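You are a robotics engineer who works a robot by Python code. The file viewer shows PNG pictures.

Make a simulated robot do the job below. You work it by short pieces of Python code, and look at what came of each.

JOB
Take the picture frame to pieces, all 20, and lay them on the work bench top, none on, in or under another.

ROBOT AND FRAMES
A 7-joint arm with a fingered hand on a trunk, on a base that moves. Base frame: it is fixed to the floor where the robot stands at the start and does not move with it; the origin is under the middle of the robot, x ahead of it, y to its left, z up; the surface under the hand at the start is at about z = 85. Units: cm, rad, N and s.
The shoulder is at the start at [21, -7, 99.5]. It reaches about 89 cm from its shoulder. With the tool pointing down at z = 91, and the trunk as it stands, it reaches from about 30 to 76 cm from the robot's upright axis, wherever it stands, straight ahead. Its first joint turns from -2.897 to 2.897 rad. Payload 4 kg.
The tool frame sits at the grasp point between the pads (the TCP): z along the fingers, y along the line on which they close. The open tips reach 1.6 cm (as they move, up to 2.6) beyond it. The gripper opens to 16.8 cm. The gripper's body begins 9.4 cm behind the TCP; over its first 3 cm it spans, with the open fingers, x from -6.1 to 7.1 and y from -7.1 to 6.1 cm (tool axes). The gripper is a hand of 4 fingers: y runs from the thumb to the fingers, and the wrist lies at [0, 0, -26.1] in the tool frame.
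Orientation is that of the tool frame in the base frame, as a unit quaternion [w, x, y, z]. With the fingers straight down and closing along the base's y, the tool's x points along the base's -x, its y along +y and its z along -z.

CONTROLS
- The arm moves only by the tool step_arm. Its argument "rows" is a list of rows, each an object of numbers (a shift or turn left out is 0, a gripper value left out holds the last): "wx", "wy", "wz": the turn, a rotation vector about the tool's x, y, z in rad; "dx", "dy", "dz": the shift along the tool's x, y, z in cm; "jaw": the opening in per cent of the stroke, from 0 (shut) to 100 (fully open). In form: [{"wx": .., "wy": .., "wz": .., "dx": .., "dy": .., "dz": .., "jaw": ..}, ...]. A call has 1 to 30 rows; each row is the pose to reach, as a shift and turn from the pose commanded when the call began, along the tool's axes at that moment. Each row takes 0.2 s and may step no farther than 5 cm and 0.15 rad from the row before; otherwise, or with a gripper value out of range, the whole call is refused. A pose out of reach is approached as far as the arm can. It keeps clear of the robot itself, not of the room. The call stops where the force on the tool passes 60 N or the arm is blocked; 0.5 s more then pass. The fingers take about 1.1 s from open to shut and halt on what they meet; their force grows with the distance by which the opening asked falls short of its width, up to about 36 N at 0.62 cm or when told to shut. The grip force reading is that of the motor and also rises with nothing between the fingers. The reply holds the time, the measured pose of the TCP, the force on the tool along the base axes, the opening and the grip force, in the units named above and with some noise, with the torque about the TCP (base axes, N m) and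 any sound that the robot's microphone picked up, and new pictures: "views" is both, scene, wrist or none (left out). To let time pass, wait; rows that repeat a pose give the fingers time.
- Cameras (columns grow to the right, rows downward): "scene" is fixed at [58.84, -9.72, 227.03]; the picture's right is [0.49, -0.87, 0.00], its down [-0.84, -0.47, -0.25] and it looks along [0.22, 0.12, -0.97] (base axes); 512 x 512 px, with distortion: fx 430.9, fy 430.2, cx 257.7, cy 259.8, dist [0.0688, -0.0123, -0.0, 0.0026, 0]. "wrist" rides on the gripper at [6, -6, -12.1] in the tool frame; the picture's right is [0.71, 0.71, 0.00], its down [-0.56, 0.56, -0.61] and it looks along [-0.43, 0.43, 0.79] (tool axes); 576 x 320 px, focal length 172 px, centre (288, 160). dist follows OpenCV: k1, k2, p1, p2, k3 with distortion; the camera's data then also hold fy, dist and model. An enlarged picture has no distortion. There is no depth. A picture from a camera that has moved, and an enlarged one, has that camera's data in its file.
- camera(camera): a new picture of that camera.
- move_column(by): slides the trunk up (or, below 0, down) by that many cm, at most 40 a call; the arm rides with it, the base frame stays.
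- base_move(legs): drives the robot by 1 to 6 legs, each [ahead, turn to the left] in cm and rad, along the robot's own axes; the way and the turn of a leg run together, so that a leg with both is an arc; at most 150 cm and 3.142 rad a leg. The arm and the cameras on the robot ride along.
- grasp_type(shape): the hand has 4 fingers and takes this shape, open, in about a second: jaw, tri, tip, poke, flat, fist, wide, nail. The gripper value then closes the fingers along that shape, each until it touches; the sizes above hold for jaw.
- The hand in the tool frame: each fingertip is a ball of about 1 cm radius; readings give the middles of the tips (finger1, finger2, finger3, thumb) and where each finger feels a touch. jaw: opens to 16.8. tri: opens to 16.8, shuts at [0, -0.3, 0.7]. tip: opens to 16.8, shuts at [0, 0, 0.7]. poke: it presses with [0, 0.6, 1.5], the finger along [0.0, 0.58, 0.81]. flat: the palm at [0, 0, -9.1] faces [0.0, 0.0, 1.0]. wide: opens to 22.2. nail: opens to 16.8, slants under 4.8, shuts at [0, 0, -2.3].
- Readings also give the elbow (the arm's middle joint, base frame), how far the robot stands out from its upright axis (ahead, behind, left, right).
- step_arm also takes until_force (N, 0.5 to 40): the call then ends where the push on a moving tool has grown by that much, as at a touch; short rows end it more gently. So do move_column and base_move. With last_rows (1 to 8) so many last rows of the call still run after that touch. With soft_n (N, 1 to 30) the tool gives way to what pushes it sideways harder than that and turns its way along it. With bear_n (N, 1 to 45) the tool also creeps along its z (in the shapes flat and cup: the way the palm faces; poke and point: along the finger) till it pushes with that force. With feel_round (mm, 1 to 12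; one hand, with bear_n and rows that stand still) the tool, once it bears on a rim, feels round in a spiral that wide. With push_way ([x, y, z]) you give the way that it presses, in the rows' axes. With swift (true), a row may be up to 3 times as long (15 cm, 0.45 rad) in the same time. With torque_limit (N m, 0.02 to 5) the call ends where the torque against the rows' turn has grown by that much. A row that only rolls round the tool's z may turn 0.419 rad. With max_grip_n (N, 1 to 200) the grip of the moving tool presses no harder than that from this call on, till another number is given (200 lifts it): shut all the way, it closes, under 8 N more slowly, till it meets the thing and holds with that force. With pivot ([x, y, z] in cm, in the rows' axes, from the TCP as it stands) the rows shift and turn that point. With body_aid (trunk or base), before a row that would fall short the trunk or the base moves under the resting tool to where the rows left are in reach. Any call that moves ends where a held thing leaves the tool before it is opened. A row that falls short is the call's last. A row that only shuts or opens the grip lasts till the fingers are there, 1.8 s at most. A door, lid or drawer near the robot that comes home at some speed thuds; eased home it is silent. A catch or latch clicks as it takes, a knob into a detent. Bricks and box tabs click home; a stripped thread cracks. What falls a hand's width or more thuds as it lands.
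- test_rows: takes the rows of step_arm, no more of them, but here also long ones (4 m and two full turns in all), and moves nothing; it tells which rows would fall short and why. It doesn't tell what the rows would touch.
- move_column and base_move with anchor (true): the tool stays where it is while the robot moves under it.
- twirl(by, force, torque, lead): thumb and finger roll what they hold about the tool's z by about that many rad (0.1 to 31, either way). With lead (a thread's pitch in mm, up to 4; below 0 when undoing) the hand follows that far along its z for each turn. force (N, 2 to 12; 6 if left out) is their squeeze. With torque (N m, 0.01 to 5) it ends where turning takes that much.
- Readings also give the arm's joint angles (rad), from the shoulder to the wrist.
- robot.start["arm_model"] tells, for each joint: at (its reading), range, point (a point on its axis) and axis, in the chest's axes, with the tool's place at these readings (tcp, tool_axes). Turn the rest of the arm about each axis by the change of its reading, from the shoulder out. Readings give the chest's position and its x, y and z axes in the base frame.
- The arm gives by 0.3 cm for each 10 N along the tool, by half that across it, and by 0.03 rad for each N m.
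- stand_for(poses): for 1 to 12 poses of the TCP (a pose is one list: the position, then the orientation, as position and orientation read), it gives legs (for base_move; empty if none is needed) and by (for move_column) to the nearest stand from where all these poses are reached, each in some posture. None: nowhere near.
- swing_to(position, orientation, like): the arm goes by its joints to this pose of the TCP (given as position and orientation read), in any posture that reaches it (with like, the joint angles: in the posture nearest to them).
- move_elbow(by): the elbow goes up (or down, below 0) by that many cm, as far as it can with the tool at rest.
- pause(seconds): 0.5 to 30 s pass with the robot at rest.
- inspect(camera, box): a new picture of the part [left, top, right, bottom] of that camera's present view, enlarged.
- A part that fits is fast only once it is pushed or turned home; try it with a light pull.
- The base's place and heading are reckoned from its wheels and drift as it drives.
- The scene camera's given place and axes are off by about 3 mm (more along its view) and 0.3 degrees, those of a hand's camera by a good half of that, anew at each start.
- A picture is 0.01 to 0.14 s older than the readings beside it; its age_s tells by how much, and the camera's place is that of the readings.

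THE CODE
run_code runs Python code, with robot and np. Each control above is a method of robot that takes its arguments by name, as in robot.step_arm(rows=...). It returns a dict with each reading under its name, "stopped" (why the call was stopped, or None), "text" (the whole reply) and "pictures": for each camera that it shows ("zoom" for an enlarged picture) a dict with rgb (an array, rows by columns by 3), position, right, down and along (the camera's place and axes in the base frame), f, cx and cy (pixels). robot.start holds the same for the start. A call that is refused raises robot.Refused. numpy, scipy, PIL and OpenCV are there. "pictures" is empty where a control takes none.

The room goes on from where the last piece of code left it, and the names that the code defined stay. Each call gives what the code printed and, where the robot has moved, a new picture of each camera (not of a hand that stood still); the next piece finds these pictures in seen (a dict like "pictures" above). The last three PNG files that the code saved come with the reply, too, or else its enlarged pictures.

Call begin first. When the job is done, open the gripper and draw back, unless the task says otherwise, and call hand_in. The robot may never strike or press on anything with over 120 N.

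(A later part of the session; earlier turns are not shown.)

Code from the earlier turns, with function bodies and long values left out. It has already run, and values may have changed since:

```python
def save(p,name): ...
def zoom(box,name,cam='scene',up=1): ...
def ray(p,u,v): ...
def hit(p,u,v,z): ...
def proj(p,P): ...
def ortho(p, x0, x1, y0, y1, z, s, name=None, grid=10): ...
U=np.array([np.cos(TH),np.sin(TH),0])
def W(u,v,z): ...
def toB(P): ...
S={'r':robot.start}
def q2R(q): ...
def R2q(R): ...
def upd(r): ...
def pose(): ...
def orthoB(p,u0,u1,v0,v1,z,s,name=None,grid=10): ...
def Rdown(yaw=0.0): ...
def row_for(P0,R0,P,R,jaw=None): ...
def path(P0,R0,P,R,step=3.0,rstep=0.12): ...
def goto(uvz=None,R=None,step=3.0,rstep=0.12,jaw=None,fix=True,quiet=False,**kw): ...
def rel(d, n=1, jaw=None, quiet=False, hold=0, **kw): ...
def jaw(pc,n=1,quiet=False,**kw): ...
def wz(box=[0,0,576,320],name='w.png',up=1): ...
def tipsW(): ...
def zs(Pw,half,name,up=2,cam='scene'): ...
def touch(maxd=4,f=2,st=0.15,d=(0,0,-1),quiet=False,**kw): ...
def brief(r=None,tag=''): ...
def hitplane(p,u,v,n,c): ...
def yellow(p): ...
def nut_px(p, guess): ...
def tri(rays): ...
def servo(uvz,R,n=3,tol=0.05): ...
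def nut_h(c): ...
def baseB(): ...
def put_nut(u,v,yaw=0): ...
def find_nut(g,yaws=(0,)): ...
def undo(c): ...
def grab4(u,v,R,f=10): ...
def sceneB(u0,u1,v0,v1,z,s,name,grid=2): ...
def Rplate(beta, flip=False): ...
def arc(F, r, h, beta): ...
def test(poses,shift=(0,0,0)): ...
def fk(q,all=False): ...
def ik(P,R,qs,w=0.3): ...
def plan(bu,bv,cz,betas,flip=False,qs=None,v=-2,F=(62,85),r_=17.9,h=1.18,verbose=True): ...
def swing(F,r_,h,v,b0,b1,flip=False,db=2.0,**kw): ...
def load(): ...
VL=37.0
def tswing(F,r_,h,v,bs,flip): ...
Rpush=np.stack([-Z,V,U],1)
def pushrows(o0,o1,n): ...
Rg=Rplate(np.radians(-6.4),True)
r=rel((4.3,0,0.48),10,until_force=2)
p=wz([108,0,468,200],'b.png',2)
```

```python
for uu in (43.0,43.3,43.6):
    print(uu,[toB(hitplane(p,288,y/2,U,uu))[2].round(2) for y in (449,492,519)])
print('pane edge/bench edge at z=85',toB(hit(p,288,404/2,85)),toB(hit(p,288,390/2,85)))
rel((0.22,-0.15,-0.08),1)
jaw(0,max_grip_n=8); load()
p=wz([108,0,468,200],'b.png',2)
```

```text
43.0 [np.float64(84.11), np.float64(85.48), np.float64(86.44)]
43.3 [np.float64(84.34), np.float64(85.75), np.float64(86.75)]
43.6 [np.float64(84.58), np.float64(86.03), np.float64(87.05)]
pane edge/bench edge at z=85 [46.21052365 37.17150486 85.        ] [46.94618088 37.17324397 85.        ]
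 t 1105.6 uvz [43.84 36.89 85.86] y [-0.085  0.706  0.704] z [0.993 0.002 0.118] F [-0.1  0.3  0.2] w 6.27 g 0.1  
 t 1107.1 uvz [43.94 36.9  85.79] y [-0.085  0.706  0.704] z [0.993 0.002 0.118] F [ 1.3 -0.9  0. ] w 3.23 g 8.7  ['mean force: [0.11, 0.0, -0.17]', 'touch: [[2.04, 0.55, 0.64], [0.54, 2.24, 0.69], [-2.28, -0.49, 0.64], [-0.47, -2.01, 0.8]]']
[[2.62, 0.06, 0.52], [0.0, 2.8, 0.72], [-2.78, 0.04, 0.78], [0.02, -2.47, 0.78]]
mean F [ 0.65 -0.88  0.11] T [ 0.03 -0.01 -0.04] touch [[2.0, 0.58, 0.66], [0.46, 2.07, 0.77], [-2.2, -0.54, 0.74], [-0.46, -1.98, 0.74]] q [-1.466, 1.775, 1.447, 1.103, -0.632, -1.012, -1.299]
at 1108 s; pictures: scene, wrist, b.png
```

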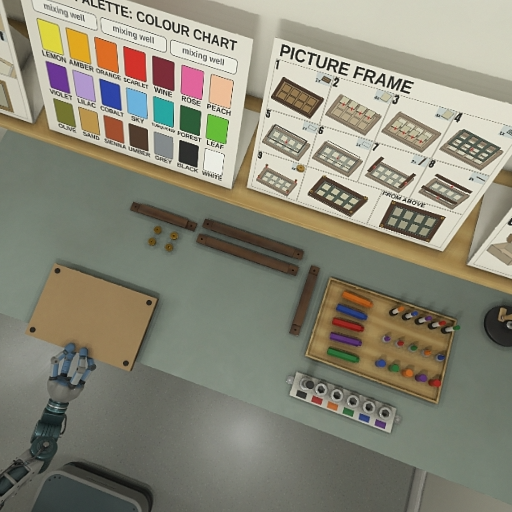

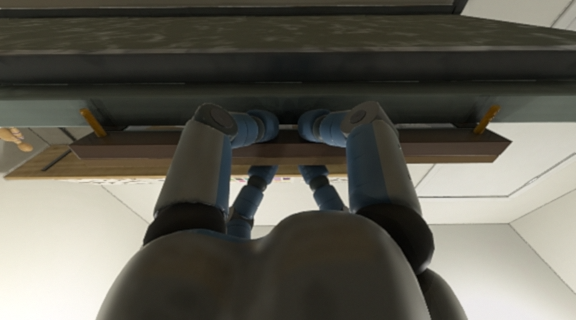

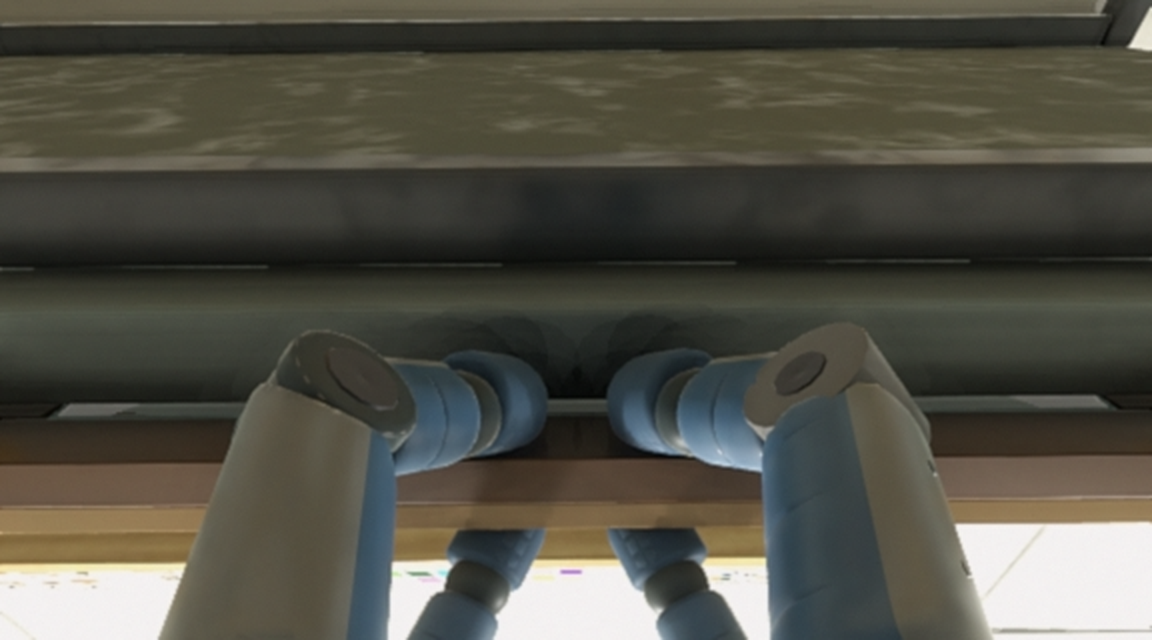

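```python
jaw(0,n=3,max_grip_n=26); load()
FC=(66.15,85.02); VL2=36.92
r=swing(FC,22.0,3.33,VL2,-6.7,0,True,db=0.4,until_force=8); load()
p=wz([108,0,468,200],'a.png',2)
if not r['stopped']:
    r=swing(FC,22.0,3.33,VL2,0,14,True,db=0.8,until_force=6); load()
    p=wz([108,0,468,200],'b.png',2)
```

```text
t 1108.9 uvz [43.97 36.94 85.8 ] y [-0.086  0.705  0.704] z [0.993 0.004 0.118] F [ 1.  -0.4  0.4] w 3.24 g 25.8  ['mean force: [1.09, -0.51, 0.03]', 'touch: [[2.05, 0.42, 0.63], [0.44, 2.21, 0.62], [-2.24, -0.38, 0.64], [-0.39, -1.85, 0.57]]']
[[2.41, -0.01, 0.59], [0.05, 2.63, 0.53], [-2.67, 0.01, 0.61], [-0.03, -2.33, 0.53]]
mean F [ 1.14 -0.55 -0.14] T [ 0.04 -0.03  0.04] touch [[1.93, 0.41, 0.63], [0.41, 2.23, 0.52], [-2.09, -0.46, 0.56], [-0.37, -1.9, 0.56]] q [-1.466, 1.775, 1.449, 1.101, -0.634, -1.011, -1.3]
 t 1113.9 uvz [44.13 36.9  88.35] y [0.008 0.704 0.71 ] z [ 1.    -0.005 -0.006] F [ 0.   0.6 -3.6] w 3.22 g 26.3  ['touch: [[2.0, 0.39, 0.54], [0.43, 2.13, 0.71], [-2.22, -0.37, 0.62], [-0.35, -1.84, 0.61]]']
mean F [-0.11 -0.24 -3.81] T [ 0.08 -0.    0.01] touch [[1.99, 0.45, 0.6], [0.36, 2.14, 0.61], [-2.26, -0.44, 0.6], [-0.42, -1.87, 0.63]] q [-1.485, 1.765, 1.196, 1.319, -0.464, -0.887, -1.154]
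 t 1119.0 uvz [45.6  37.04 93.66] y [0.169 0.711 0.682] z [ 0.97   0.002 -0.242] F [-0.3 -0.8 -4.9] w 3.21 g 26.3  ['touch: [[1.91, 0.35, 0.55], [0.38, 2.16, 0.69], [-2.04, -0.36, 0.61], [-0.36, -2.02, 0.55]]']
mean F [-0.23 -0.64 -4.32] T [ 0.35  0.09 -0.16] touch [[1.89, 0.4, 0.49], [0.41, 2.24, 0.58], [-2.01, -0.33, 0.58], [-0.38, -1.99, 0.59]] q [-1.421, 1.665, 0.897, 1.408, -0.279, -0.466, -0.983]
at 1120 s; pictures: scene, wrist, a.png, b.png
```

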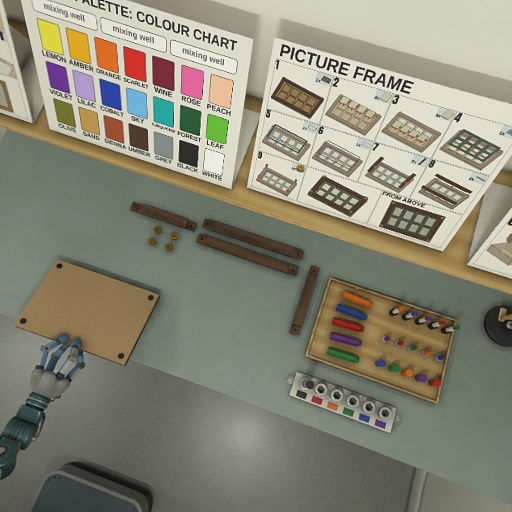

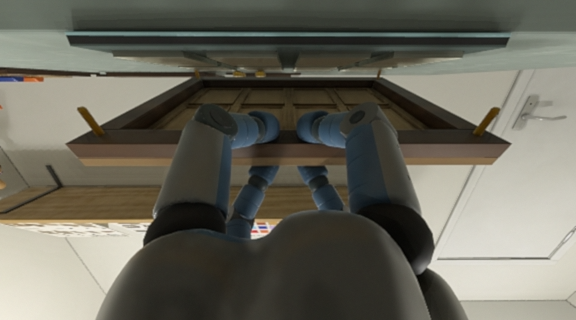

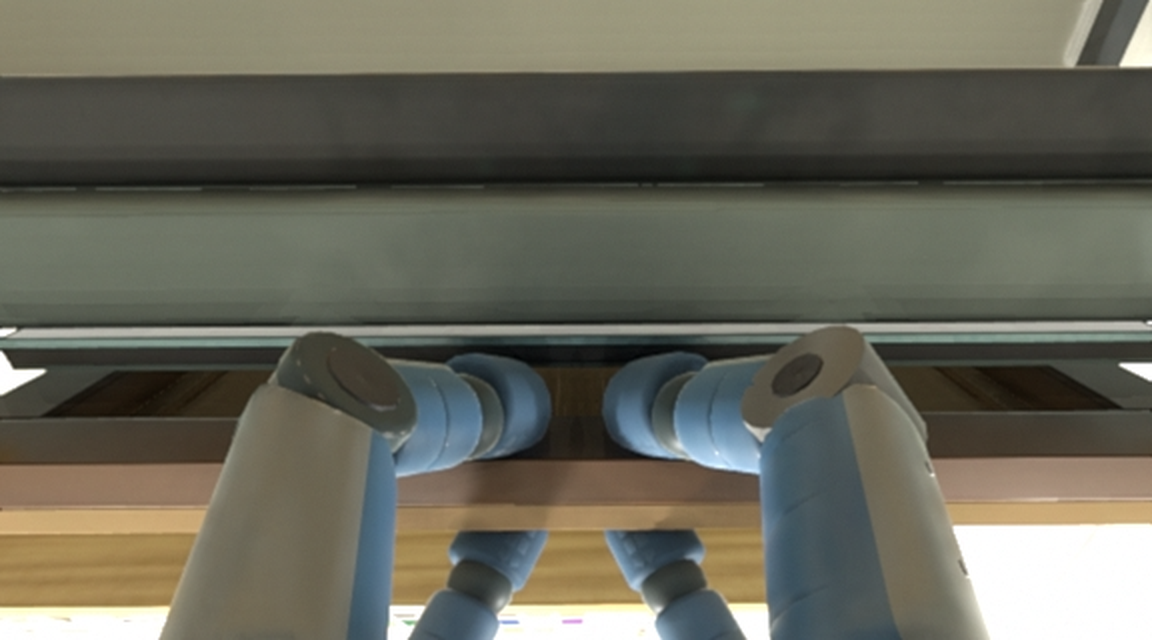

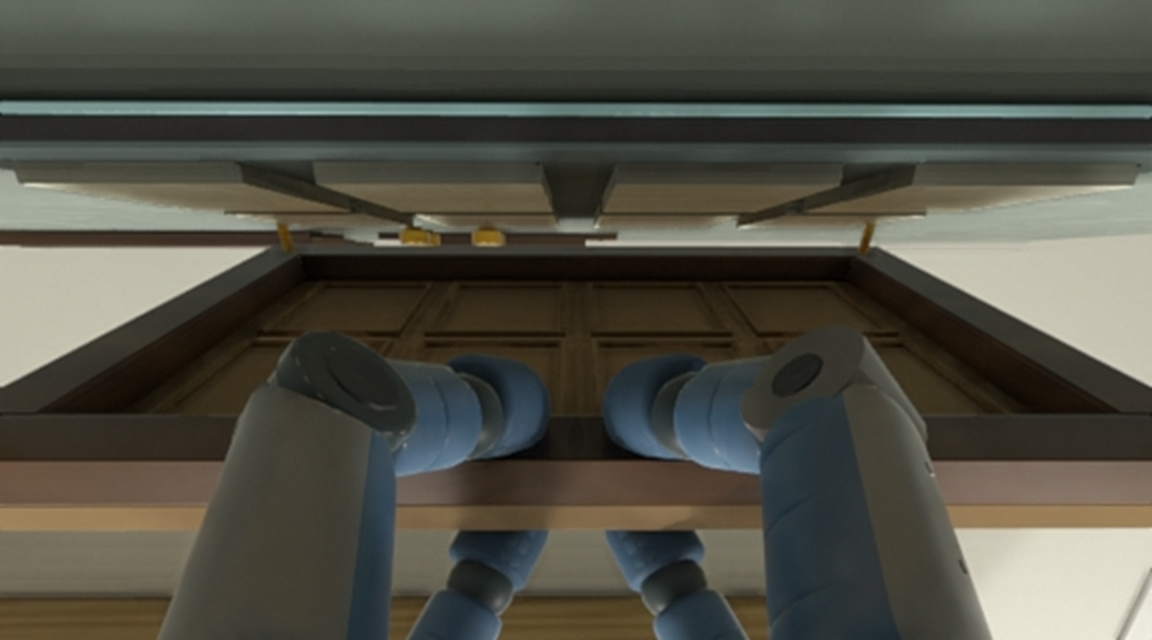

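```python
t=tswing(FC,22.0,3.33,VL2,[15,22,30],True); print(t)
r=swing(FC,22.0,3.33,VL2,14,28,True,db=1.2); load()
r=upd(robot.base_move(legs=[[18,0]],anchor=True)); brief(); print(baseB())
t=tswing(FC,22.0,3.33,VL2,[30,38,46],True); print(t)
if t.startswith('every'):
    r=swing(FC,22.0,3.33,VL2,28,46,True,db=1.2); load()
    r=upd(robot.base_move(legs=[[18,0]],anchor=True)); brief(); print(baseB())
    r=upd(robot.move_column(by=min(6,S['r']['trunk travel left (down, up)'][1]-0.2),anchor=True)); brief(); load()
p=wz([108,0,468,200],'b.png',1)
```

```text
every row is in reach
 t 1123.2 uvz [48.34 36.91 98.19] y [0.333 0.708 0.623] z [ 0.884 -0.005 -0.468] F [-0.9  1.4 -3.5] w 3.21 g 26.2  ['touch: [[1.99, 0.41, 0.52], [0.4, 2.1, 0.6], [-2.11, -0.38, 0.6], [-0.4, -1.85, 0.61]]']
mean F [-0.02  1.23 -3.54] T [ 0.05 -0.01  0.08] touch [[1.98, 0.44, 0.48], [0.44, 2.06, 0.61], [-2.12, -0.37, 0.61], [-0.37, -1.83, 0.55]] q [-1.229, 1.431, 0.754, 1.255, -0.185, 0.059, -0.874]
 t 1129.1 uvz [48.51 37.13 98.24] y [0.333 0.708 0.623] z [ 0.884 -0.005 -0.468] F [-0.2 -1.  -3.3] w 3.23 g 25.2  ['touch: [[2.1, 0.38, 0.53], [0.36, 2.18, 0.62], [-2.14, -0.42, 0.58], [-0.36, -1.9, 0.45]]']
[-15.34884792  30.1185884   -0.00688467]
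every row is in reach
 t 1132.7 uvz [ 53.15  36.97 103.15] y [0.506 0.708 0.493] z [ 0.697  0.001 -0.717] F [-0.1 -0.3 -3.2] w 3.25 g 26.1  ['touch: [[2.0, 0.43, 0.52], [0.39, 2.15, 0.65], [-2.01, -0.42, 0.58], [-0.38, -1.9, 0.64]]']
mean F [ 0.17 -0.28 -3.6 ] T [-0.01  0.04  0.01] touch [[2.04, 0.31, 0.52], [0.4, 2.09, 0.74], [-2.07, -0.41, 0.63], [-0.42, -1.88, 0.59]] q [-1.361, 1.62, 0.396, 1.426, -0.22, 0.559, -0.862]
 t 1138.6 uvz [ 53.42  36.77 103.09] y [0.506 0.707 0.494] z [ 0.697  0.003 -0.717] F [-0.4 -1.1 -2.5] w 3.27 g 26.2  ['touch: [[2.03, 0.43, 0.52], [0.35, 2.12, 0.56], [-2.04, -0.41, 0.56], [-0.42, -1.95, 0.65]]']
[ 2.42779787 29.76806842 -0.00488467]
 t 1140.3 uvz [ 53.38  36.76 103.07] y [0.506 0.707 0.494] z [ 0.697  0.003 -0.717] F [ 0.5 -0.2 -3.9] w 3.27 g 25.9  ['touch: [[1.99, 0.41, 0.52], [0.34, 2.02, 0.64], [-2.11, -0.35, 0.53], [-0.41, -1.94, 0.57]]']
mean F [ 0.22  0.58 -3.82] T [-0.04  0.07 -0.04] touch [[1.96, 0.44, 0.47], [0.37, 2.05, 0.62], [-2.09, -0.39, 0.51], [-0.35, -1.86, 0.59]] q [-1.731, 2.108, 0.047, 2.103, -0.274, 0.25, -0.998]
at 1141 s; pictures: scene, wrist, b.png
```

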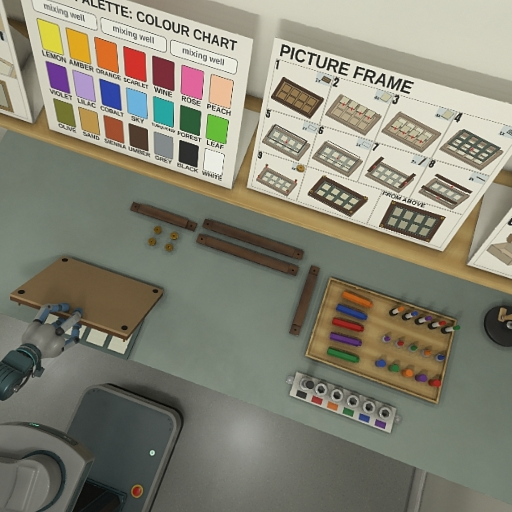

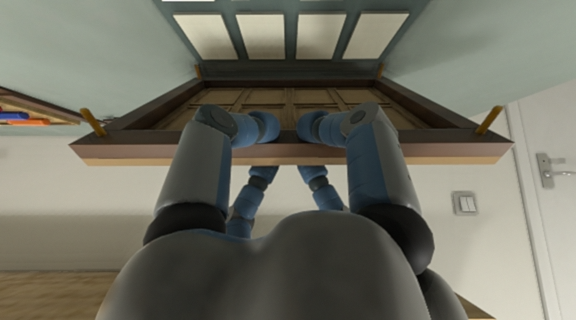

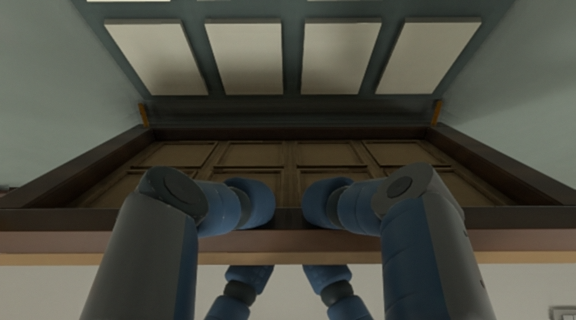

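```python
FD=(FC[0]+2.62,85.02)
r=swing(FC,22.0,3.33,VL2,46,55,True,db=1.2)
r=upd(robot.base_move(legs=[[7,0]],anchor=True)); brief(); print(baseB())
t=tswing(FD,23.5,1.18,VL2,[56,65,75,85],True); print(t)
a=arc(FD,23.5,1.18,np.radians(85))
print(test([((a[0],VL2,a[1]+3),Rplate(np.radians(85),True)),((62,VL2,113),Rplate(np.pi/2,True))]))
if t.startswith('every'):
    r=swing(FD,23.5,1.18,VL2,55,85,True,db=1.2); load()
    r=rel((0,0,0.8),4); load()
p=wz([108,0,468,200],'b.png',1)
```

```text
t 1143.4 uvz [ 56.3   36.98 105.01] y [0.578 0.708 0.406] z [ 0.573  0.003 -0.82 ] F [-0.2  1.  -3.7] w 3.24 g 25.9  ['touch: [[1.92, 0.45, 0.52], [0.39, 2.11, 0.64], [-2.04, -0.42, 0.59], [-0.37, -1.96, 0.61]]']
 t 1146.2 uvz [ 56.34  37.03 105.03] y [0.577 0.708 0.407] z [ 0.574  0.002 -0.819] F [-0.7  0.3 -1. ] w 3.29 g 25.2  ['touch: [[2.06, 0.36, 0.52], [0.45, 2.1, 0.55], [-2.11, -0.37, 0.66], [-0.38, -1.91, 0.6]]']
[ 9.89293087 30.05000697 -0.00588467]
every row is in reach
every row is in reach
 t 1151.7 uvz [ 67.93  36.95 108.63] y [0.706 0.705 0.061] z [ 0.086  0.    -0.996] F [-0.2 -0.5 -8.1] w 3.25 g 26.2  ['touch: [[2.01, 0.38, 0.52], [0.43, 2.08, 0.58], [-2.09, -0.39, 0.6], [-0.4, -1.95, 0.59]]']
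mean F [ 0.13 -0.3  -8.73] T [-0.08  0.09 -0.01] touch [[1.98, 0.37, 0.55], [0.37, 2.11, 0.59], [-2.06, -0.41, 0.62], [-0.39, -1.96, 0.6]] q [-1.063, 1.276, 0.408, 1.164, -0.239, 1.482, -0.764]
 t 1154.1 uvz [ 67.94  36.91 109.35] y [0.706 0.705 0.063] z [ 0.087  0.002 -0.996] F [-0.  -1.2 -9. ] w 3.25 g 25.4  ['touch: [[2.07, 0.37, 0.52], [0.32, 2.03, 0.6], [-2.07, -0.4, 0.67], [-0.4, -1.83, 0.62]]']
mean F [-0.12  0.16 -8.52] T [-0.01  0.08 -0.02] touch [[2.04, 0.39, 0.54], [0.44, 2.07, 0.55], [-2.15, -0.4, 0.61], [-0.36, -1.91, 0.54]] q [-1.011, 1.225, 0.382, 1.176, -0.29, 1.496, -0.716]
at 1155 s; pictures: scene, wrist, b.png
```

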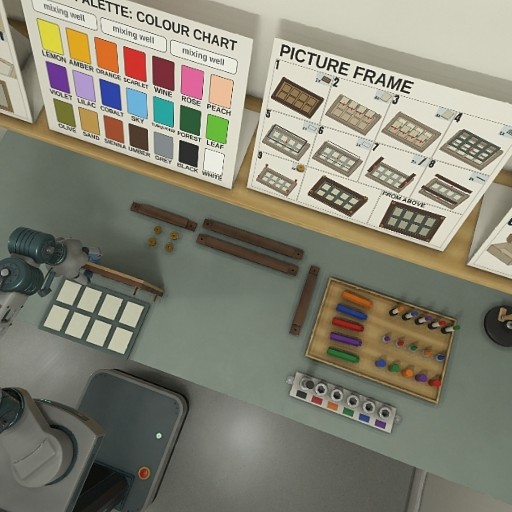

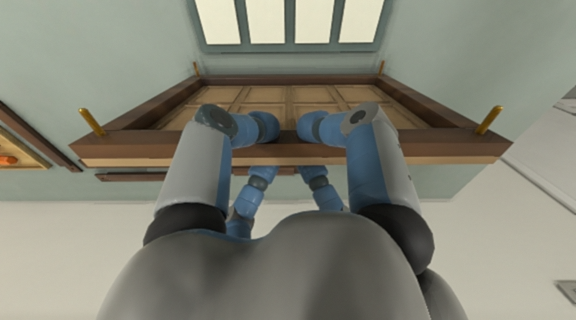

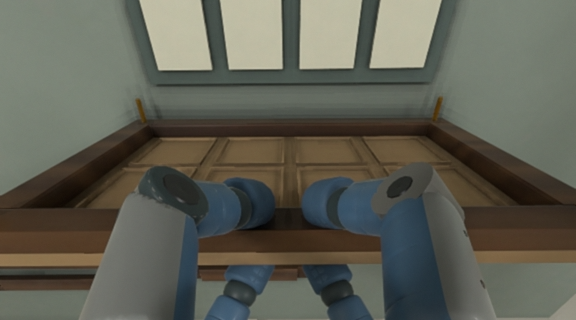

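```python
Rf=Rplate(np.pi/2,True)
goto((68.5,VL2,111.5),Rplate(np.radians(88),True),step=0.7,rstep=0.02,fix=False)
goto((62,20,112),Rf,step=1.0,rstep=0.02,fix=False)
goto((59,8,112),Rf,step=1.0,fix=False); load()
print(test([((59,8,112),Rdown(np.radians(a))) for a in (-90,-135,-180,-225)]))
r=upd(robot.base_move(legs=[[-8,0]],anchor=True)); brief(); print(baseB(),r['joint angles'])
r=upd(robot.base_move(legs=[[0,-1.57]],anchor=True)); brief(); print(baseB(),r['joint angles'])
if not r['stopped']:
    r=upd(robot.base_move(legs=[[30,0]],anchor=True)); brief(); print(baseB(),r['joint angles'])
if not r['stopped']:
    r=upd(robot.base_move(legs=[[0,-baseB()[2]]],anchor=True)); brief(); print(baseB(),r['joint angles'])
p=wz([108,0,468,200],'b.png',1)
```

```text
t 1157.2 uvz [ 68.47  36.99 111.6 ] y [0.705 0.708 0.026] z [ 0.035  0.002 -0.999] F [ 0.2  0.8 -9. ] w 3.24 g 25.8  ['touch: [[1.97, 0.39, 0.44], [0.39, 2.11, 0.66], [-2.1, -0.35, 0.58], [-0.44, -1.93, 0.69]]']
 t 1161.6 uvz [ 62.04  19.92 112.05] y [ 0.707  0.707 -0.004] z [-0.002 -0.004 -1.   ] F [-0.1  0.2 -7.8] w 3.24 g 26.2  ['touch: [[2.06, 0.42, 0.44], [0.39, 2.06, 0.54], [-2.1, -0.36, 0.57], [-0.46, -1.85, 0.61]]']
 t 1164.7 uvz [ 58.86   7.95 111.9 ] y [ 0.707  0.707 -0.001] z [ 0.003 -0.004 -1.   ] F [ 1.  -0.3 -8.8] w 3.24 g 26.1  ['touch: [[2.01, 0.4, 0.49], [0.42, 2.12, 0.61], [-2.13, -0.39, 0.63], [-0.43, -1.88, 0.59]]']
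mean F [ 0.04  0.11 -8.82] T [0.01 0.03 0.  ] touch [[1.98, 0.4, 0.47], [0.35, 2.16, 0.53], [-2.06, -0.37, 0.57], [-0.42, -1.93, 0.63]] q [0.098, 0.651, 0.063, 1.503, -0.49, 1.571, -1.049]
every row is in reach
 t 1168.8 uvz [ 58.97   8.   111.83] y [0.709 0.706 0.001] z [ 0.004 -0.002 -1.   ] F [-0.2  0.3 -9.7] w 3.23 g 26.1  ['touch: [[2.01, 0.47, 0.47], [0.33, 2.12, 0.58], [-2.09, -0.32, 0.53], [-0.44, -1.89, 0.66]]']
[ 1.69733618 30.00497709  0.00011533] [0.335, 0.091, 0.269, 1.248, 0.002, 1.621, -1.218]
 t 1182.5 uvz [ 58.84   7.26 111.72] y [0.721 0.693 0.003] z [ 0.003  0.001 -1.   ] F [-0.5  0.2 -7.7] w 3.25 g 26.2  ['touch: [[1.95, 0.41, 0.44], [0.42, 2.05, 0.64], [-2.15, -0.4, 0.61], [-0.38, -1.92, 0.6]]']
[ 1.73704843 30.05904128 -1.58988467] [-0.935, -0.506, 0.546, 0.838, 0.019, 1.756, -0.932]
 t 1189.7 uvz [ 58.63   7.09 111.74] y [0.721 0.693 0.003] z [ 0.003  0.001 -1.   ] F [ 0.4  0.5 -8.3] w 3.25 g 25.8  ['touch: [[2.03, 0.41, 0.53], [0.4, 2.11, 0.69], [-2.18, -0.44, 0.62], [-0.45, -1.94, 0.56]]']
[ 1.24272562 -0.0305457  -1.58588467] [-1.37, -0.607, 0.569, 0.801, 0.009, 1.77, -0.386]
 t 1203.5 uvz [ 58.64   7.   111.79] y [0.725 0.689 0.002] z [ 0.001  0.002 -1.   ] F [-0.3 -0.1 -8.2] w 3.31 g 26.1  ['touch: [[1.95, 0.36, 0.52], [0.38, 2.12, 0.6], [-2.0, -0.37, 0.57], [-0.38, -1.84, 0.63]]']
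[ 1.14358903 -0.13529272 -0.00988467] [0.005, -0.218, 0.127, 1.431, -0.002, 1.583, -0.553]
at 1203 s; pictures: scene, wrist, b.png
```

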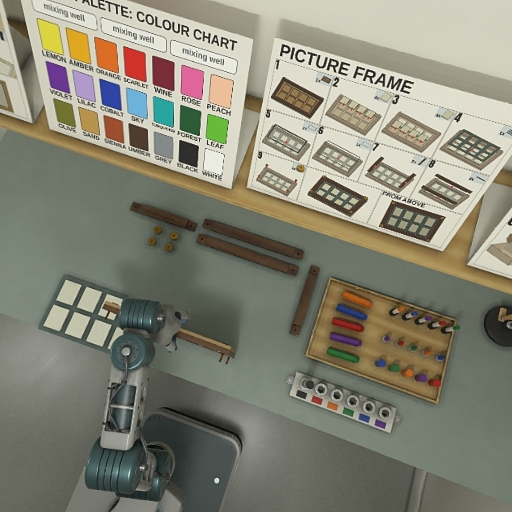

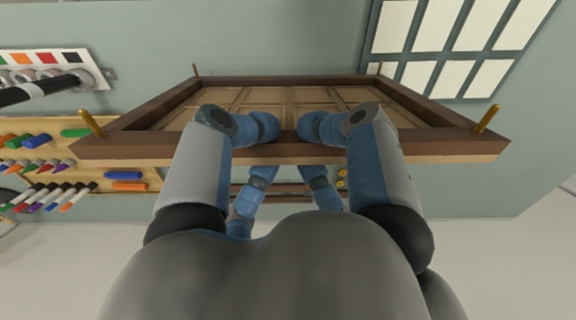

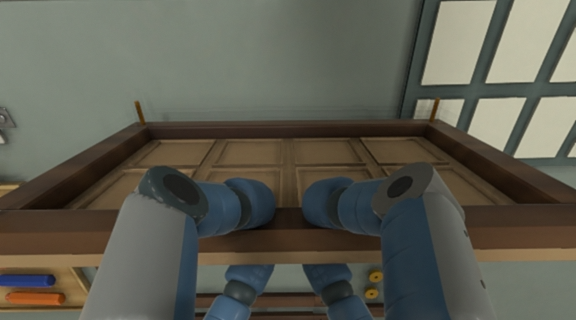

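```python
goto((55,0,111.8),Rf,step=1.0)
p=wz([144,0,432,160],'w.png',1)
orthoB(p,43,53,-14,14,85,36,'a.png',grid=1)
goto((58,0,111.8),Rf,step=1.0,fix=False,quiet=True)
r=goto(None,Rdown(np.radians(-135)),rstep=0.06,fix=False)
r=goto(None,Rdown(np.radians(-225)),rstep=0.06); load()
pz=sceneB(42,70,-28,28,85,16,'b.png',2)
```

```text
t 1206.6 uvz [ 55.04  -0.06 111.77] y [ 0.707  0.707 -0.003] z [-0.003 -0.001 -1.   ] F [ 0.3 -1.6 -9. ] w 3.31 g 25.7  ['touch: [[2.07, 0.38, 0.51], [0.3, 2.06, 0.61], [-2.11, -0.39, 0.63], [-0.36, -1.9, 0.6]]']
 t 1213.8 uvz [ 58.05   0.11 111.79] y [ 0.711 -0.703 -0.004] z [-0.003  0.003 -1.   ] F [ 0.1 -0.4 -8.5] w 3.31 g 25.3  ['touch: [[2.03, 0.4, 0.41], [0.32, 2.04, 0.65], [-2.13, -0.3, 0.62], [-0.37, -1.91, 0.62]]']
 t 1220.5 uvz [ 57.98   0.11 111.8 ] y [-0.707 -0.707  0.003] z [-0.003 -0.001 -1.   ] F [-0.3  0.1 -7.9] w 3.31 g 25.5  ['touch: [[2.0, 0.37, 0.53], [0.43, 2.1, 0.64], [-2.15, -0.35, 0.53], [-0.39, -1.9, 0.61]]']
mean F [ 0.03 -0.06 -8.56] T [ 0.04 -0.03 -0.03] touch [[2.01, 0.38, 0.48], [0.38, 2.12, 0.54], [-2.1, -0.44, 0.58], [-0.41, -1.89, 0.6]] q [-0.047, -0.033, 0.093, 1.478, 0.396, 1.573, 2.03]
at 1222 s; pictures: scene, wrist, w.png, a.png, b.png
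```

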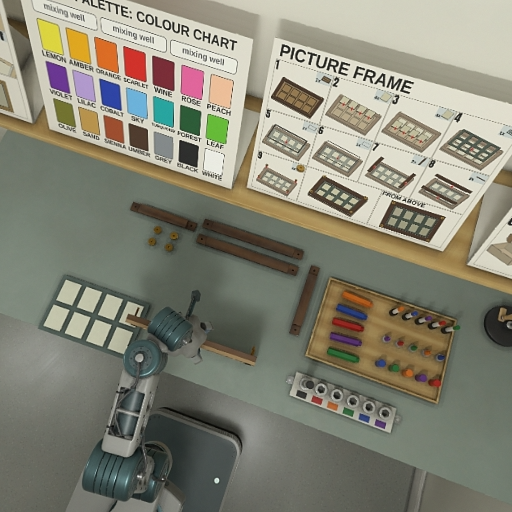

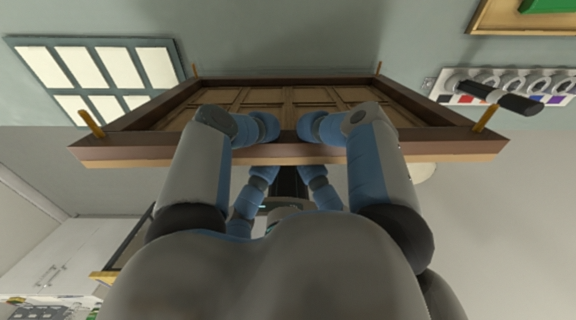

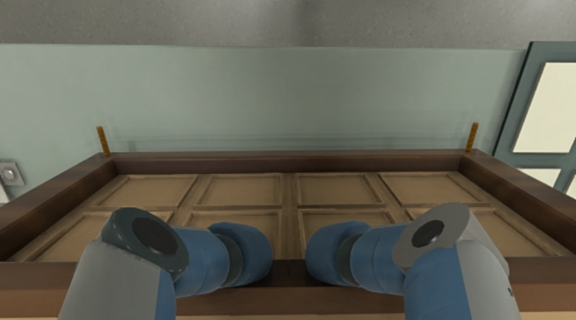

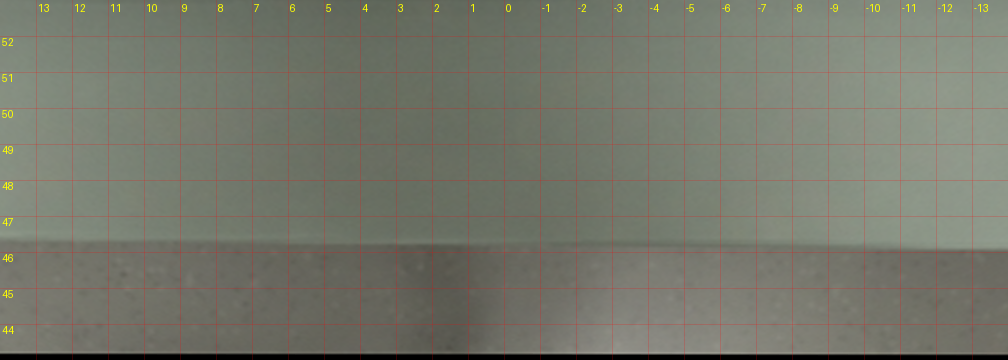

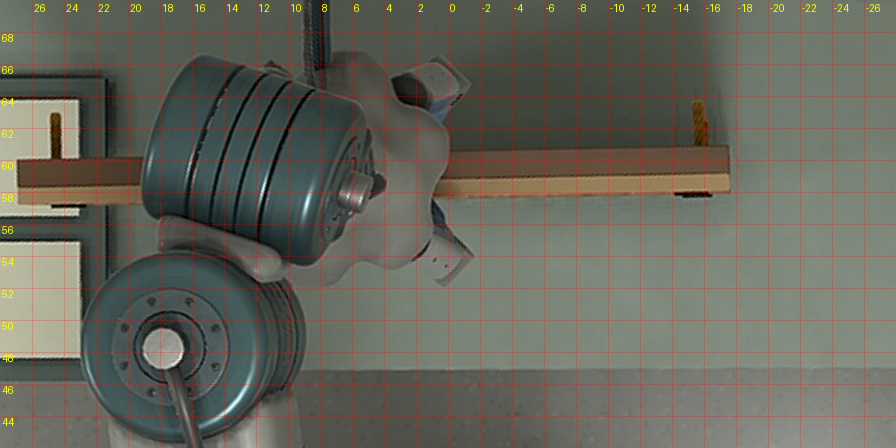

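```python
FE=(65.65,85.0); VE=-2.2
a=arc(FE,23.5,1.18,np.radians(82))
print(test([((a[0],VE,a[1]+1),Rplate(np.radians(82)))]))
goto((a[0],VE,a[1]+0.7),Rplate(np.radians(82)),step=0.8,rstep=0.02)
r=touch(1.5,3,0.1); load(); print('expected z',a[1])
t=tswing(FE,23.5,1.18,VE,[80,70,60,50],False); print(t)
```

```text
every row is in reach
 t 1225.5 uvz [ 63.61  -2.18 109.1 ] y [-0.7   -0.707 -0.1  ] z [ 0.143 -0.002 -0.99 ] F [-0.7 -0.4 -8.6] w 3.24 g 25.4  ['touch: [[1.92, 0.33, 0.47], [0.41, 2.17, 0.6], [-2.13, -0.45, 0.57], [-0.48, -1.85, 0.6]]']
 t 1228.0 uvz [ 63.49  -2.33 108.4 ] y [-0.702 -0.706 -0.096] z [ 0.143 -0.007 -0.99 ] F [ 0.1 -0.9 -8.3] w 3.24 g 26.2 STOP:stopped in row 10: the force on the tool changed by as much as was ask ['touch: [[2.06, 0.44, 0.51], [0.45, 2.11, 0.56], [-2.04, -0.38, 0.62], [-0.4, -1.88, 0.53]]']
mean F [ 0.07 -0.06 -8.2 ] T [-0.06  0.1   0.02] touch [[2.01, 0.44, 0.54], [0.46, 2.13, 0.59], [-2.09, -0.4, 0.63], [-0.45, -1.87, 0.58]] q [0.063, -0.052, 0.136, 1.552, 0.014, 1.309, 2.325]
expected z 108.43552387455978
every row is in reach
at 1229 s; pictures: scene, wrist
```

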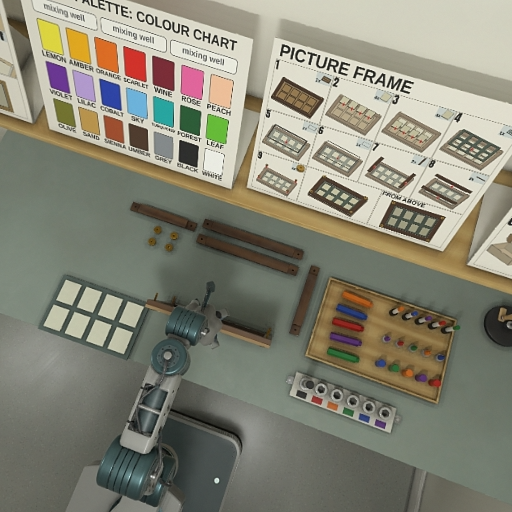

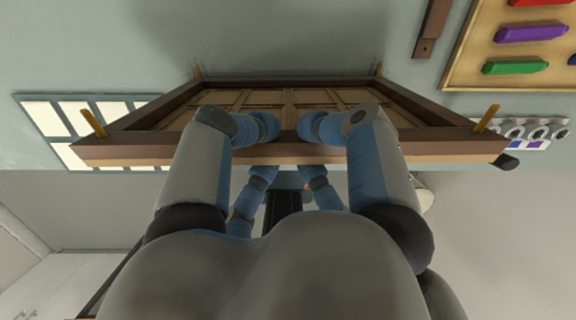

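```python
RE=23.42
r=swing(FE,RE,1.18,VE,82,55,False,db=1.2); load()
r=upd(robot.move_column(by=-6,anchor=True)); brief()
r=upd(robot.base_move(legs=[[-18,0]],anchor=True)); brief(); print(baseB())
t=tswing(FE,RE,1.18,VE,[55,45,35,30],False); print(t)
if t.startswith('every'):
    r=swing(FE,RE,1.18,VE,55,32,False,db=1.2); load()
    r=upd(robot.base_move(legs=[[-19,0]],anchor=True)); brief(); print(baseB())
    print(tswing(FE,RE,1.18,VE,[30,20,10,0],False))
p=wz([108,0,468,200],'b.png',1)
```

```text
t 1235.0 uvz [ 53.17  -2.18 104.85] y [-0.577 -0.708 -0.407] z [ 0.574  0.002 -0.819] F [-1.6 -0.9 -1.2] w 3.29 g 26.5  ['touch: [[1.98, 0.49, 0.4], [0.43, 2.02, 0.49], [-2.11, -0.44, 0.56], [-0.41, -1.98, 0.58]]']
mean F [-1.65 -0.09 -1.4 ] T [-0.05 -0.06  0.02] touch [[1.98, 0.41, 0.52], [0.39, 2.09, 0.54], [-2.07, -0.45, 0.66], [-0.37, -1.88, 0.58]] q [0.094, -0.061, -0.695, 2.555, -0.031, 0.668, 2.34]
 t 1237.7 uvz [ 53.15  -2.18 104.84] y [-0.577 -0.708 -0.407] z [ 0.574  0.002 -0.819] F [-1.7  0.1 -1.6] w 3.26 g 26.3  ['touch: [[1.95, 0.43, 0.5], [0.42, 2.16, 0.61], [-2.11, -0.37, 0.63], [-0.42, -1.86, 0.6]]']
 t 1242.6 uvz [ 53.23  -2.22 104.82] y [-0.579 -0.708 -0.404] z [ 0.572  0.001 -0.82 ] F [-0.8 -0.1 -3. ] w 3.33 g 26.1  ['touch: [[2.03, 0.4, 0.57], [0.36, 2.12, 0.61], [-2.14, -0.45, 0.67], [-0.44, -1.82, 0.62]]']
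[-16.43787689   0.46583615  -0.00488467]
every row is in reach
 t 1247.2 uvz [46.42 -2.24 98.35] y [-0.374 -0.707 -0.6  ] z [ 0.85  -0.001 -0.528] F [-0.2 -2.  -3.3] w 3.33 g 26.8  ['touch: [[1.97, 0.37, 0.49], [0.35, 2.2, 0.64], [-2.08, -0.34, 0.67], [-0.43, -1.93, 0.56]]']
mean F [-0.36 -0.19 -3.83] T [ 0.03  0.01 -0.03] touch [[2.0, 0.47, 0.52], [0.41, 2.18, 0.52], [-2.01, -0.42, 0.59], [-0.42, -1.93, 0.65]] q [0.429, -0.789, -0.232, 2.564, 0.302, -0.166, 2.601]
 t 1253.3 uvz [46.22 -2.26 98.33] y [-0.373 -0.704 -0.604] z [ 0.849  0.002 -0.528] F [-0.7 -0.8 -4.2] w 3.33 g 26.1  ['touch: [[2.07, 0.46, 0.51], [0.39, 2.14, 0.49], [-2.09, -0.45, 0.52], [-0.4, -1.87, 0.58]]']
[-35.66235978  -0.1122276   -0.01088467]
every row is in reach
at 1253 s; pictures: scene, wrist, b.png
```

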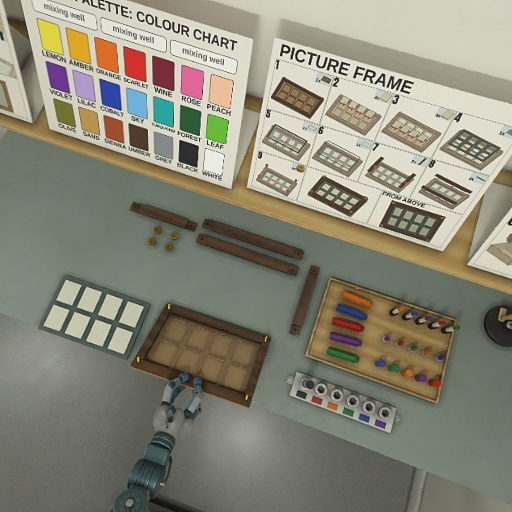

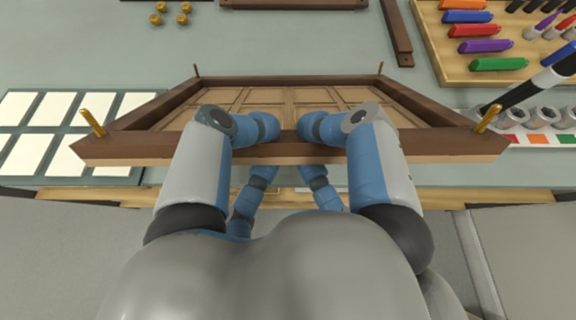

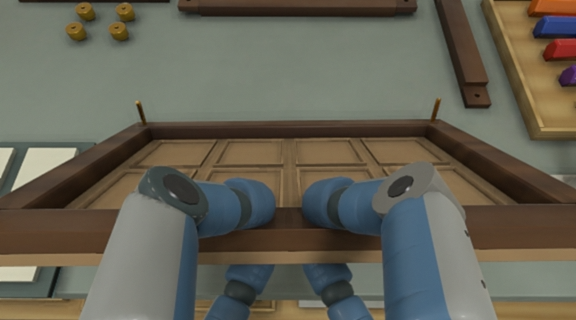

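```python
r=swing(FE,RE,1.18,VE,32,3,False,db=1.2); load()
r=swing(FE,RE,1.18,VE,3,-1,False,db=0.2,until_force=3); load()
for f in (12,4):
    r=jaw(0,n=3,max_grip_n=f,quiet=True)
jaw(38)
rel((-5.5,0,0),8)
pz=sceneB(38,70,-28,28,87.35,16,'b.png',2)
```

```text
t 1258.8 uvz [42.23 -2.2  87.49] y [-0.039 -0.709 -0.704] z [ 0.999 -0.    -0.054] F [-0.8 -1.  -3.8] w 3.33 g 26.2  ['touch: [[1.97, 0.45, 0.53], [0.42, 2.24, 0.52], [-2.08, -0.4, 0.58], [-0.41, -1.82, 0.64]]']
mean F [-0.88 -0.6  -3.69] T [ 0.25 -0.06  0.05] touch [[2.0, 0.35, 0.43], [0.39, 2.15, 0.48], [-2.12, -0.42, 0.6], [-0.41, -1.94, 0.63]] q [0.091, -0.147, 0.883, 2.135, 0.265, -1.386, 2.616]
 t 1262.5 uvz [42.46 -2.17 86.63] y [-0.012 -0.708 -0.706] z [ 1.    -0.    -0.017] F [-1.3 -0.5 -3.7] w 3.33 g 25.9 STOP:stopped in row 11: the force on the tool changed by as much as was ask ['touch: [[2.06, 0.42, 0.48], [0.38, 2.22, 0.61], [-2.05, -0.44, 0.57], [-0.38, -1.89, 0.58]]']
mean F [-0.63 -0.08 -4.04] T [ 0.19 -0.07  0.03] touch [[2.03, 0.52, 0.51], [0.46, 2.21, 0.49], [-2.06, -0.37, 0.69], [-0.34, -1.89, 0.64]] q [0.065, -0.101, 0.951, 2.1, 0.253, -1.457, 2.608]
 t 1267.2 uvz [42.54 -2.22 86.63] y [-0.008 -0.706 -0.708] z [ 1.     0.001 -0.012] F [ 0.1 -0.  -0.3] w 6.36 g 0.1  ['mean force: [-0.8, -0.28, -1.86]']
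[[4.1, -0.03, 0.53], [0.1, 4.17, 0.55], [-4.25, -0.01, 0.69], [0.07, -4.2, 0.67]]
 t 1269.3 uvz [36.96 -2.1  86.7 ] y [-0.009 -0.707 -0.708] z [ 1.    -0.001 -0.013] F [ 0.1 -0.2 -0.2] w 6.37 g 0.0
at 1269 s; pictures: scene, wrist, b.png
```

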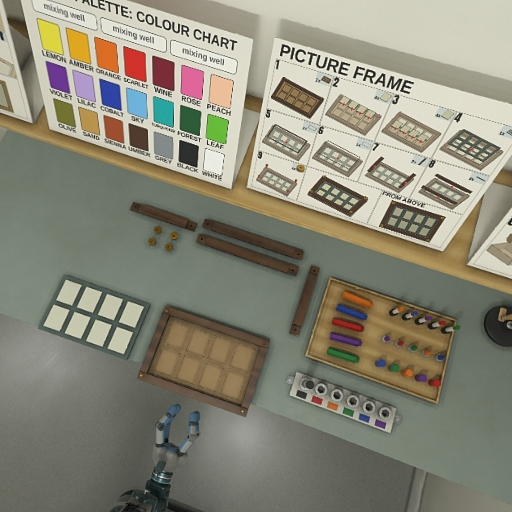

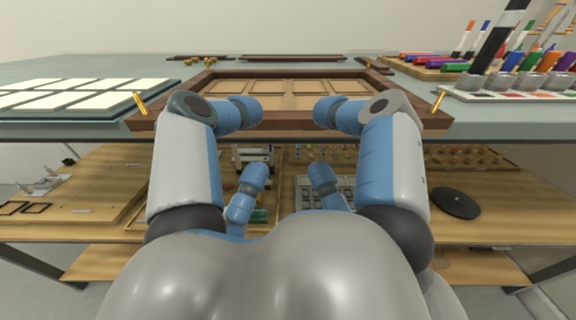

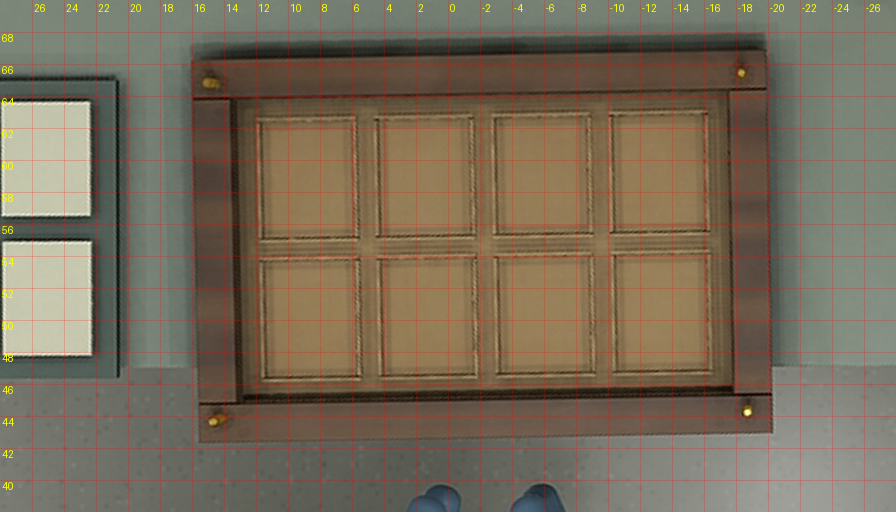

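```python
goto((36,-2,100),Rplate(np.radians(20)),fix=False)
goto((33,-2,106),Rplate(np.radians(70)),fix=False)
goto((28,-2,106),Rplate(np.radians(90)),fix=False)
goto((22,-2,106),Rdown(-1.5),fix=False,rstep=0.14)
goto((22,-2,106),Rdown(0),fix=False,rstep=0.14)
r=upd(robot.move_column(by=S['r']['trunk travel left (down, up)'][1]-0.2))
r=upd(robot.grasp_type(shape='tip')); jaw(85,quiet=True,max_grip_n=200)
r=upd(robot.base_move(legs=[[25,0]])); brief(); print(baseB())
goto((39,-1.8,95),Rdown(0))
p=wz(name='a.png',up=1); orthoB(p,38,56,-20,18,87.35,24,'b.png',grid=1);
```

```text
t 1270.7 uvz [36.1  -2.17 99.95] y [-0.253 -0.704 -0.664] z [ 0.936 -0.005 -0.351] F [-0.4  0.2  0.5] w 6.35 g 0.0  
 t 1272.8 uvz [ 32.81  -1.92 106.1 ] y [-0.657 -0.713 -0.245] z [ 0.348  0.001 -0.938] F [-0.6  0.   0. ] w 6.35 g 0.2  
 t 1274.0 uvz [ 28.03  -2.07 105.93] y [-0.709 -0.706  0.   ] z [ 0.004 -0.005 -1.   ] F [-0.1  0.3  0. ] w 6.35 g 0.0  
 t 1278.3 uvz [ 22.01  -1.78 106.01] y [ 0.998  0.068 -0.004] z [-0.004  0.004 -1.   ] F [ 0.2 -0.4  0.7] w 6.35 g 0.1  
 t 1281.0 uvz [ 22.    -1.95 105.96] y [-0.006  1.    -0.006] z [-0.002 -0.006 -1.   ] F [-0.8 -0.3 -0.1] w 6.35 g 0.1  
 t 1286.8 uvz [ 47.2   -2.19 113.54] y [-0.004  1.     0.002] z [ 0.     0.002 -1.   ] F [ 0.5 -0.2 -0.9] w 14.48 g 0.0  
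[-10.76104658  -0.21372075  -0.00388467]
 t 1289.3 uvz [39.12 -1.81 95.08] y [0.004 1.    0.   ] z [-0.004  0.    -1.   ] F [0.4 0.6 0.3] w 14.48 g 0.0
at 1289 s; pictures: scene, wrist, a.png, b.png
```

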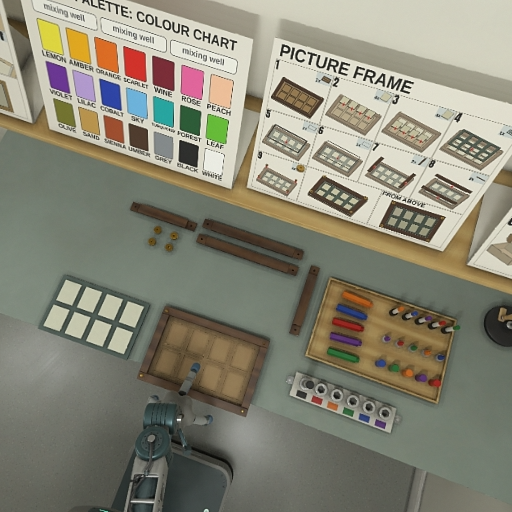

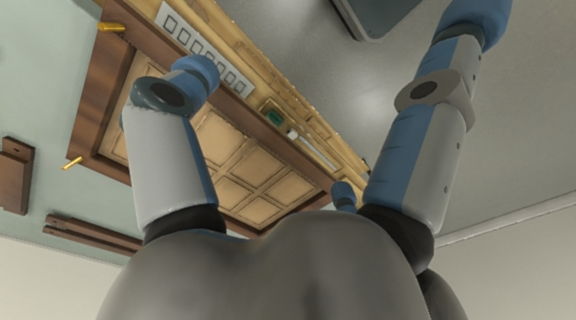

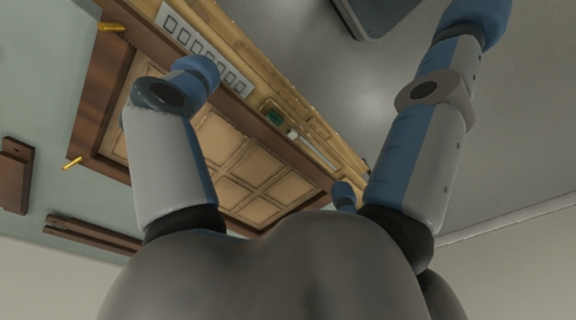

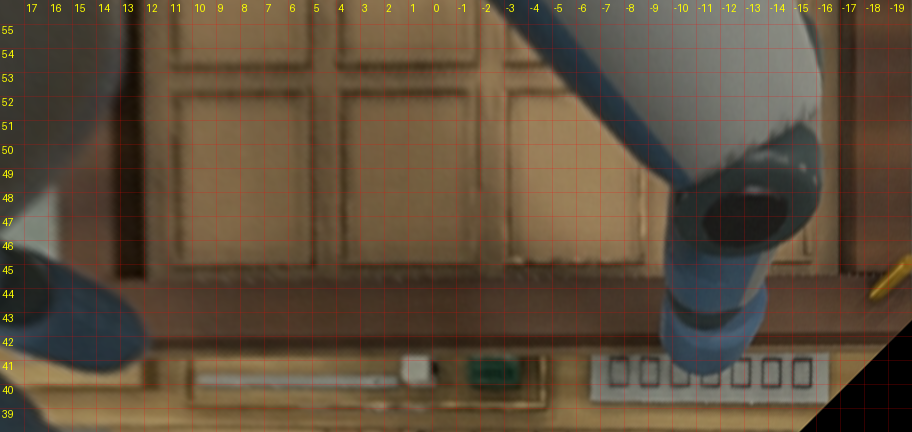

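```python
goto((39.7,-1.9,87.1),Rdown(0),step=2)
r=touch(2.5,2,0.2,d=(1,0,0))
r=rel((2.5,0,0.45),12,until_force=14)
if not r['stopped']:
    r=rel((3,0,0),10,until_force=12)
pz=sceneB(38,76,-28,28,87.35,14,'b.png',2)
```

```text
t 1291.6 uvz [39.75 -1.96 87.31] y [-0.002  1.    -0.003] z [ 0.01  -0.003 -1.   ] F [ 0.6 -0.  -0.8] w 14.48 g 0.1  
 t 1293.9 uvz [41.35 -1.92 87.23] y [-0.004  1.    -0.003] z [ 0.01  -0.003 -1.   ] F [-0.5  0.1 -0.1] w 11.7 g 12.7 STOP:stopped in row 9: the force on the tool changed by as much as was aske 
 t 1297.0 uvz [42.62 -1.94 87.5 ] y [0.004 1.    0.004] z [-0.002  0.004 -1.   ] F [-4.4  1.3 -0.7] w 14.33 g 0.0 STOP:stopped in row 12: the force on the tool changed by as much as was ask ['touch: [None, [-0.89, 8.1, 0.43], None, [-0.73, -8.03, 0.43]]']
at 1297 s; pictures: scene, wrist, b.png
```

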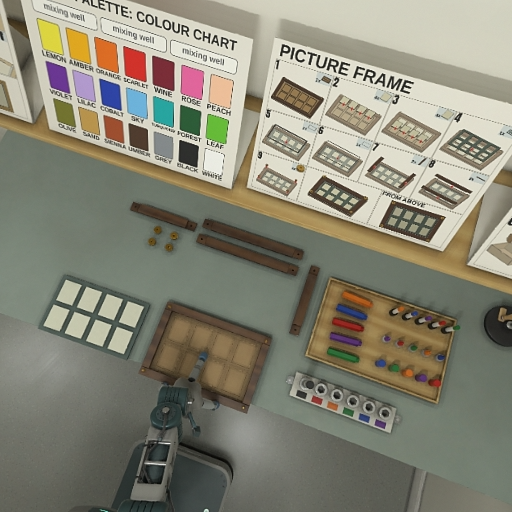

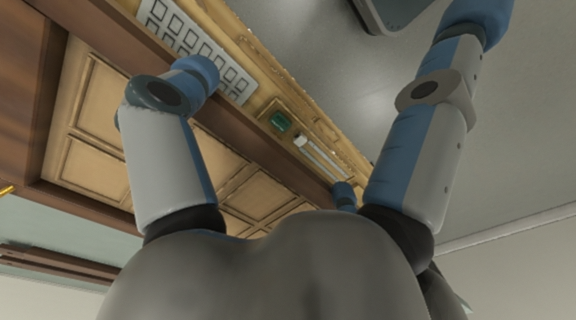

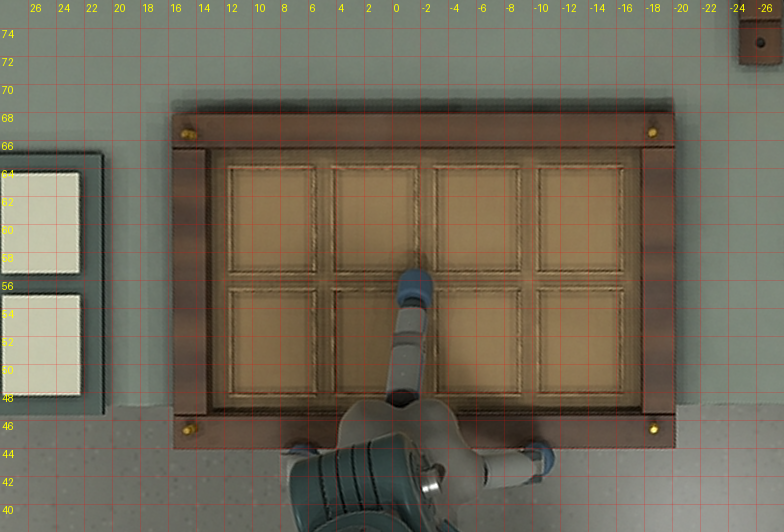

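```python
rel((-0.6,0,0),2,quiet=True)
z=toB(pose()[0])[2]; rel((0,0,86.85-z),2)
r=touch(1.5,3,0.1,d=(1,0,0))
r=rel((0.3,0,0.1),3,hold=2); 
r=rel((0.15,0,0.5),6,hold=3)
print(r.get('mean force'))
```

```text
t 1298.8 uvz [42.12 -1.99 86.98] y [-0.002  1.     0.002] z [ 0.004  0.002 -1.   ] F [ 0.7 -0.1 -0.1] w 14.27 g 0.2  
 t 1300.6 uvz [42.55 -1.91 86.88] y [ 0.004  1.    -0.002] z [ 0.002 -0.002 -1.   ] F [-2.5  0.7  0.8] w 14.55 g 0.1 STOP:stopped in row 7: the force on the tool changed by as much as was aske ['touch: [None, None, None, [-0.76, -8.1, 0.12]]']
 t 1302.1 uvz [42.63 -1.88 86.87] y [ 0.006  1.    -0.002] z [ 0.004 -0.002 -1.   ] F [-6.4 -0.3 -2.5] w 14.11 g 0.0  ['mean force: [-6.55, -1.37, -1.9]', 'touch: [None, [-0.87, 7.91, 0.21], None, [-0.78, -8.05, 0.11]]']
 t 1304.4 uvz [42.69 -1.99 87.38] y [ 0.006  1.    -0.002] z [-0.    -0.002 -1.   ] F [-8.6 -0.  -3.1] w 14.1 g 0.1  ['mean force: [-8.51, -1.32, -3.41]', 'touch: [None, [-0.74, 8.09, 0.29], None, [-0.78, -7.96, 0.33]]']
[-8.51, -1.32, -3.41]
at 1304 s; pictures: scene, wrist
```

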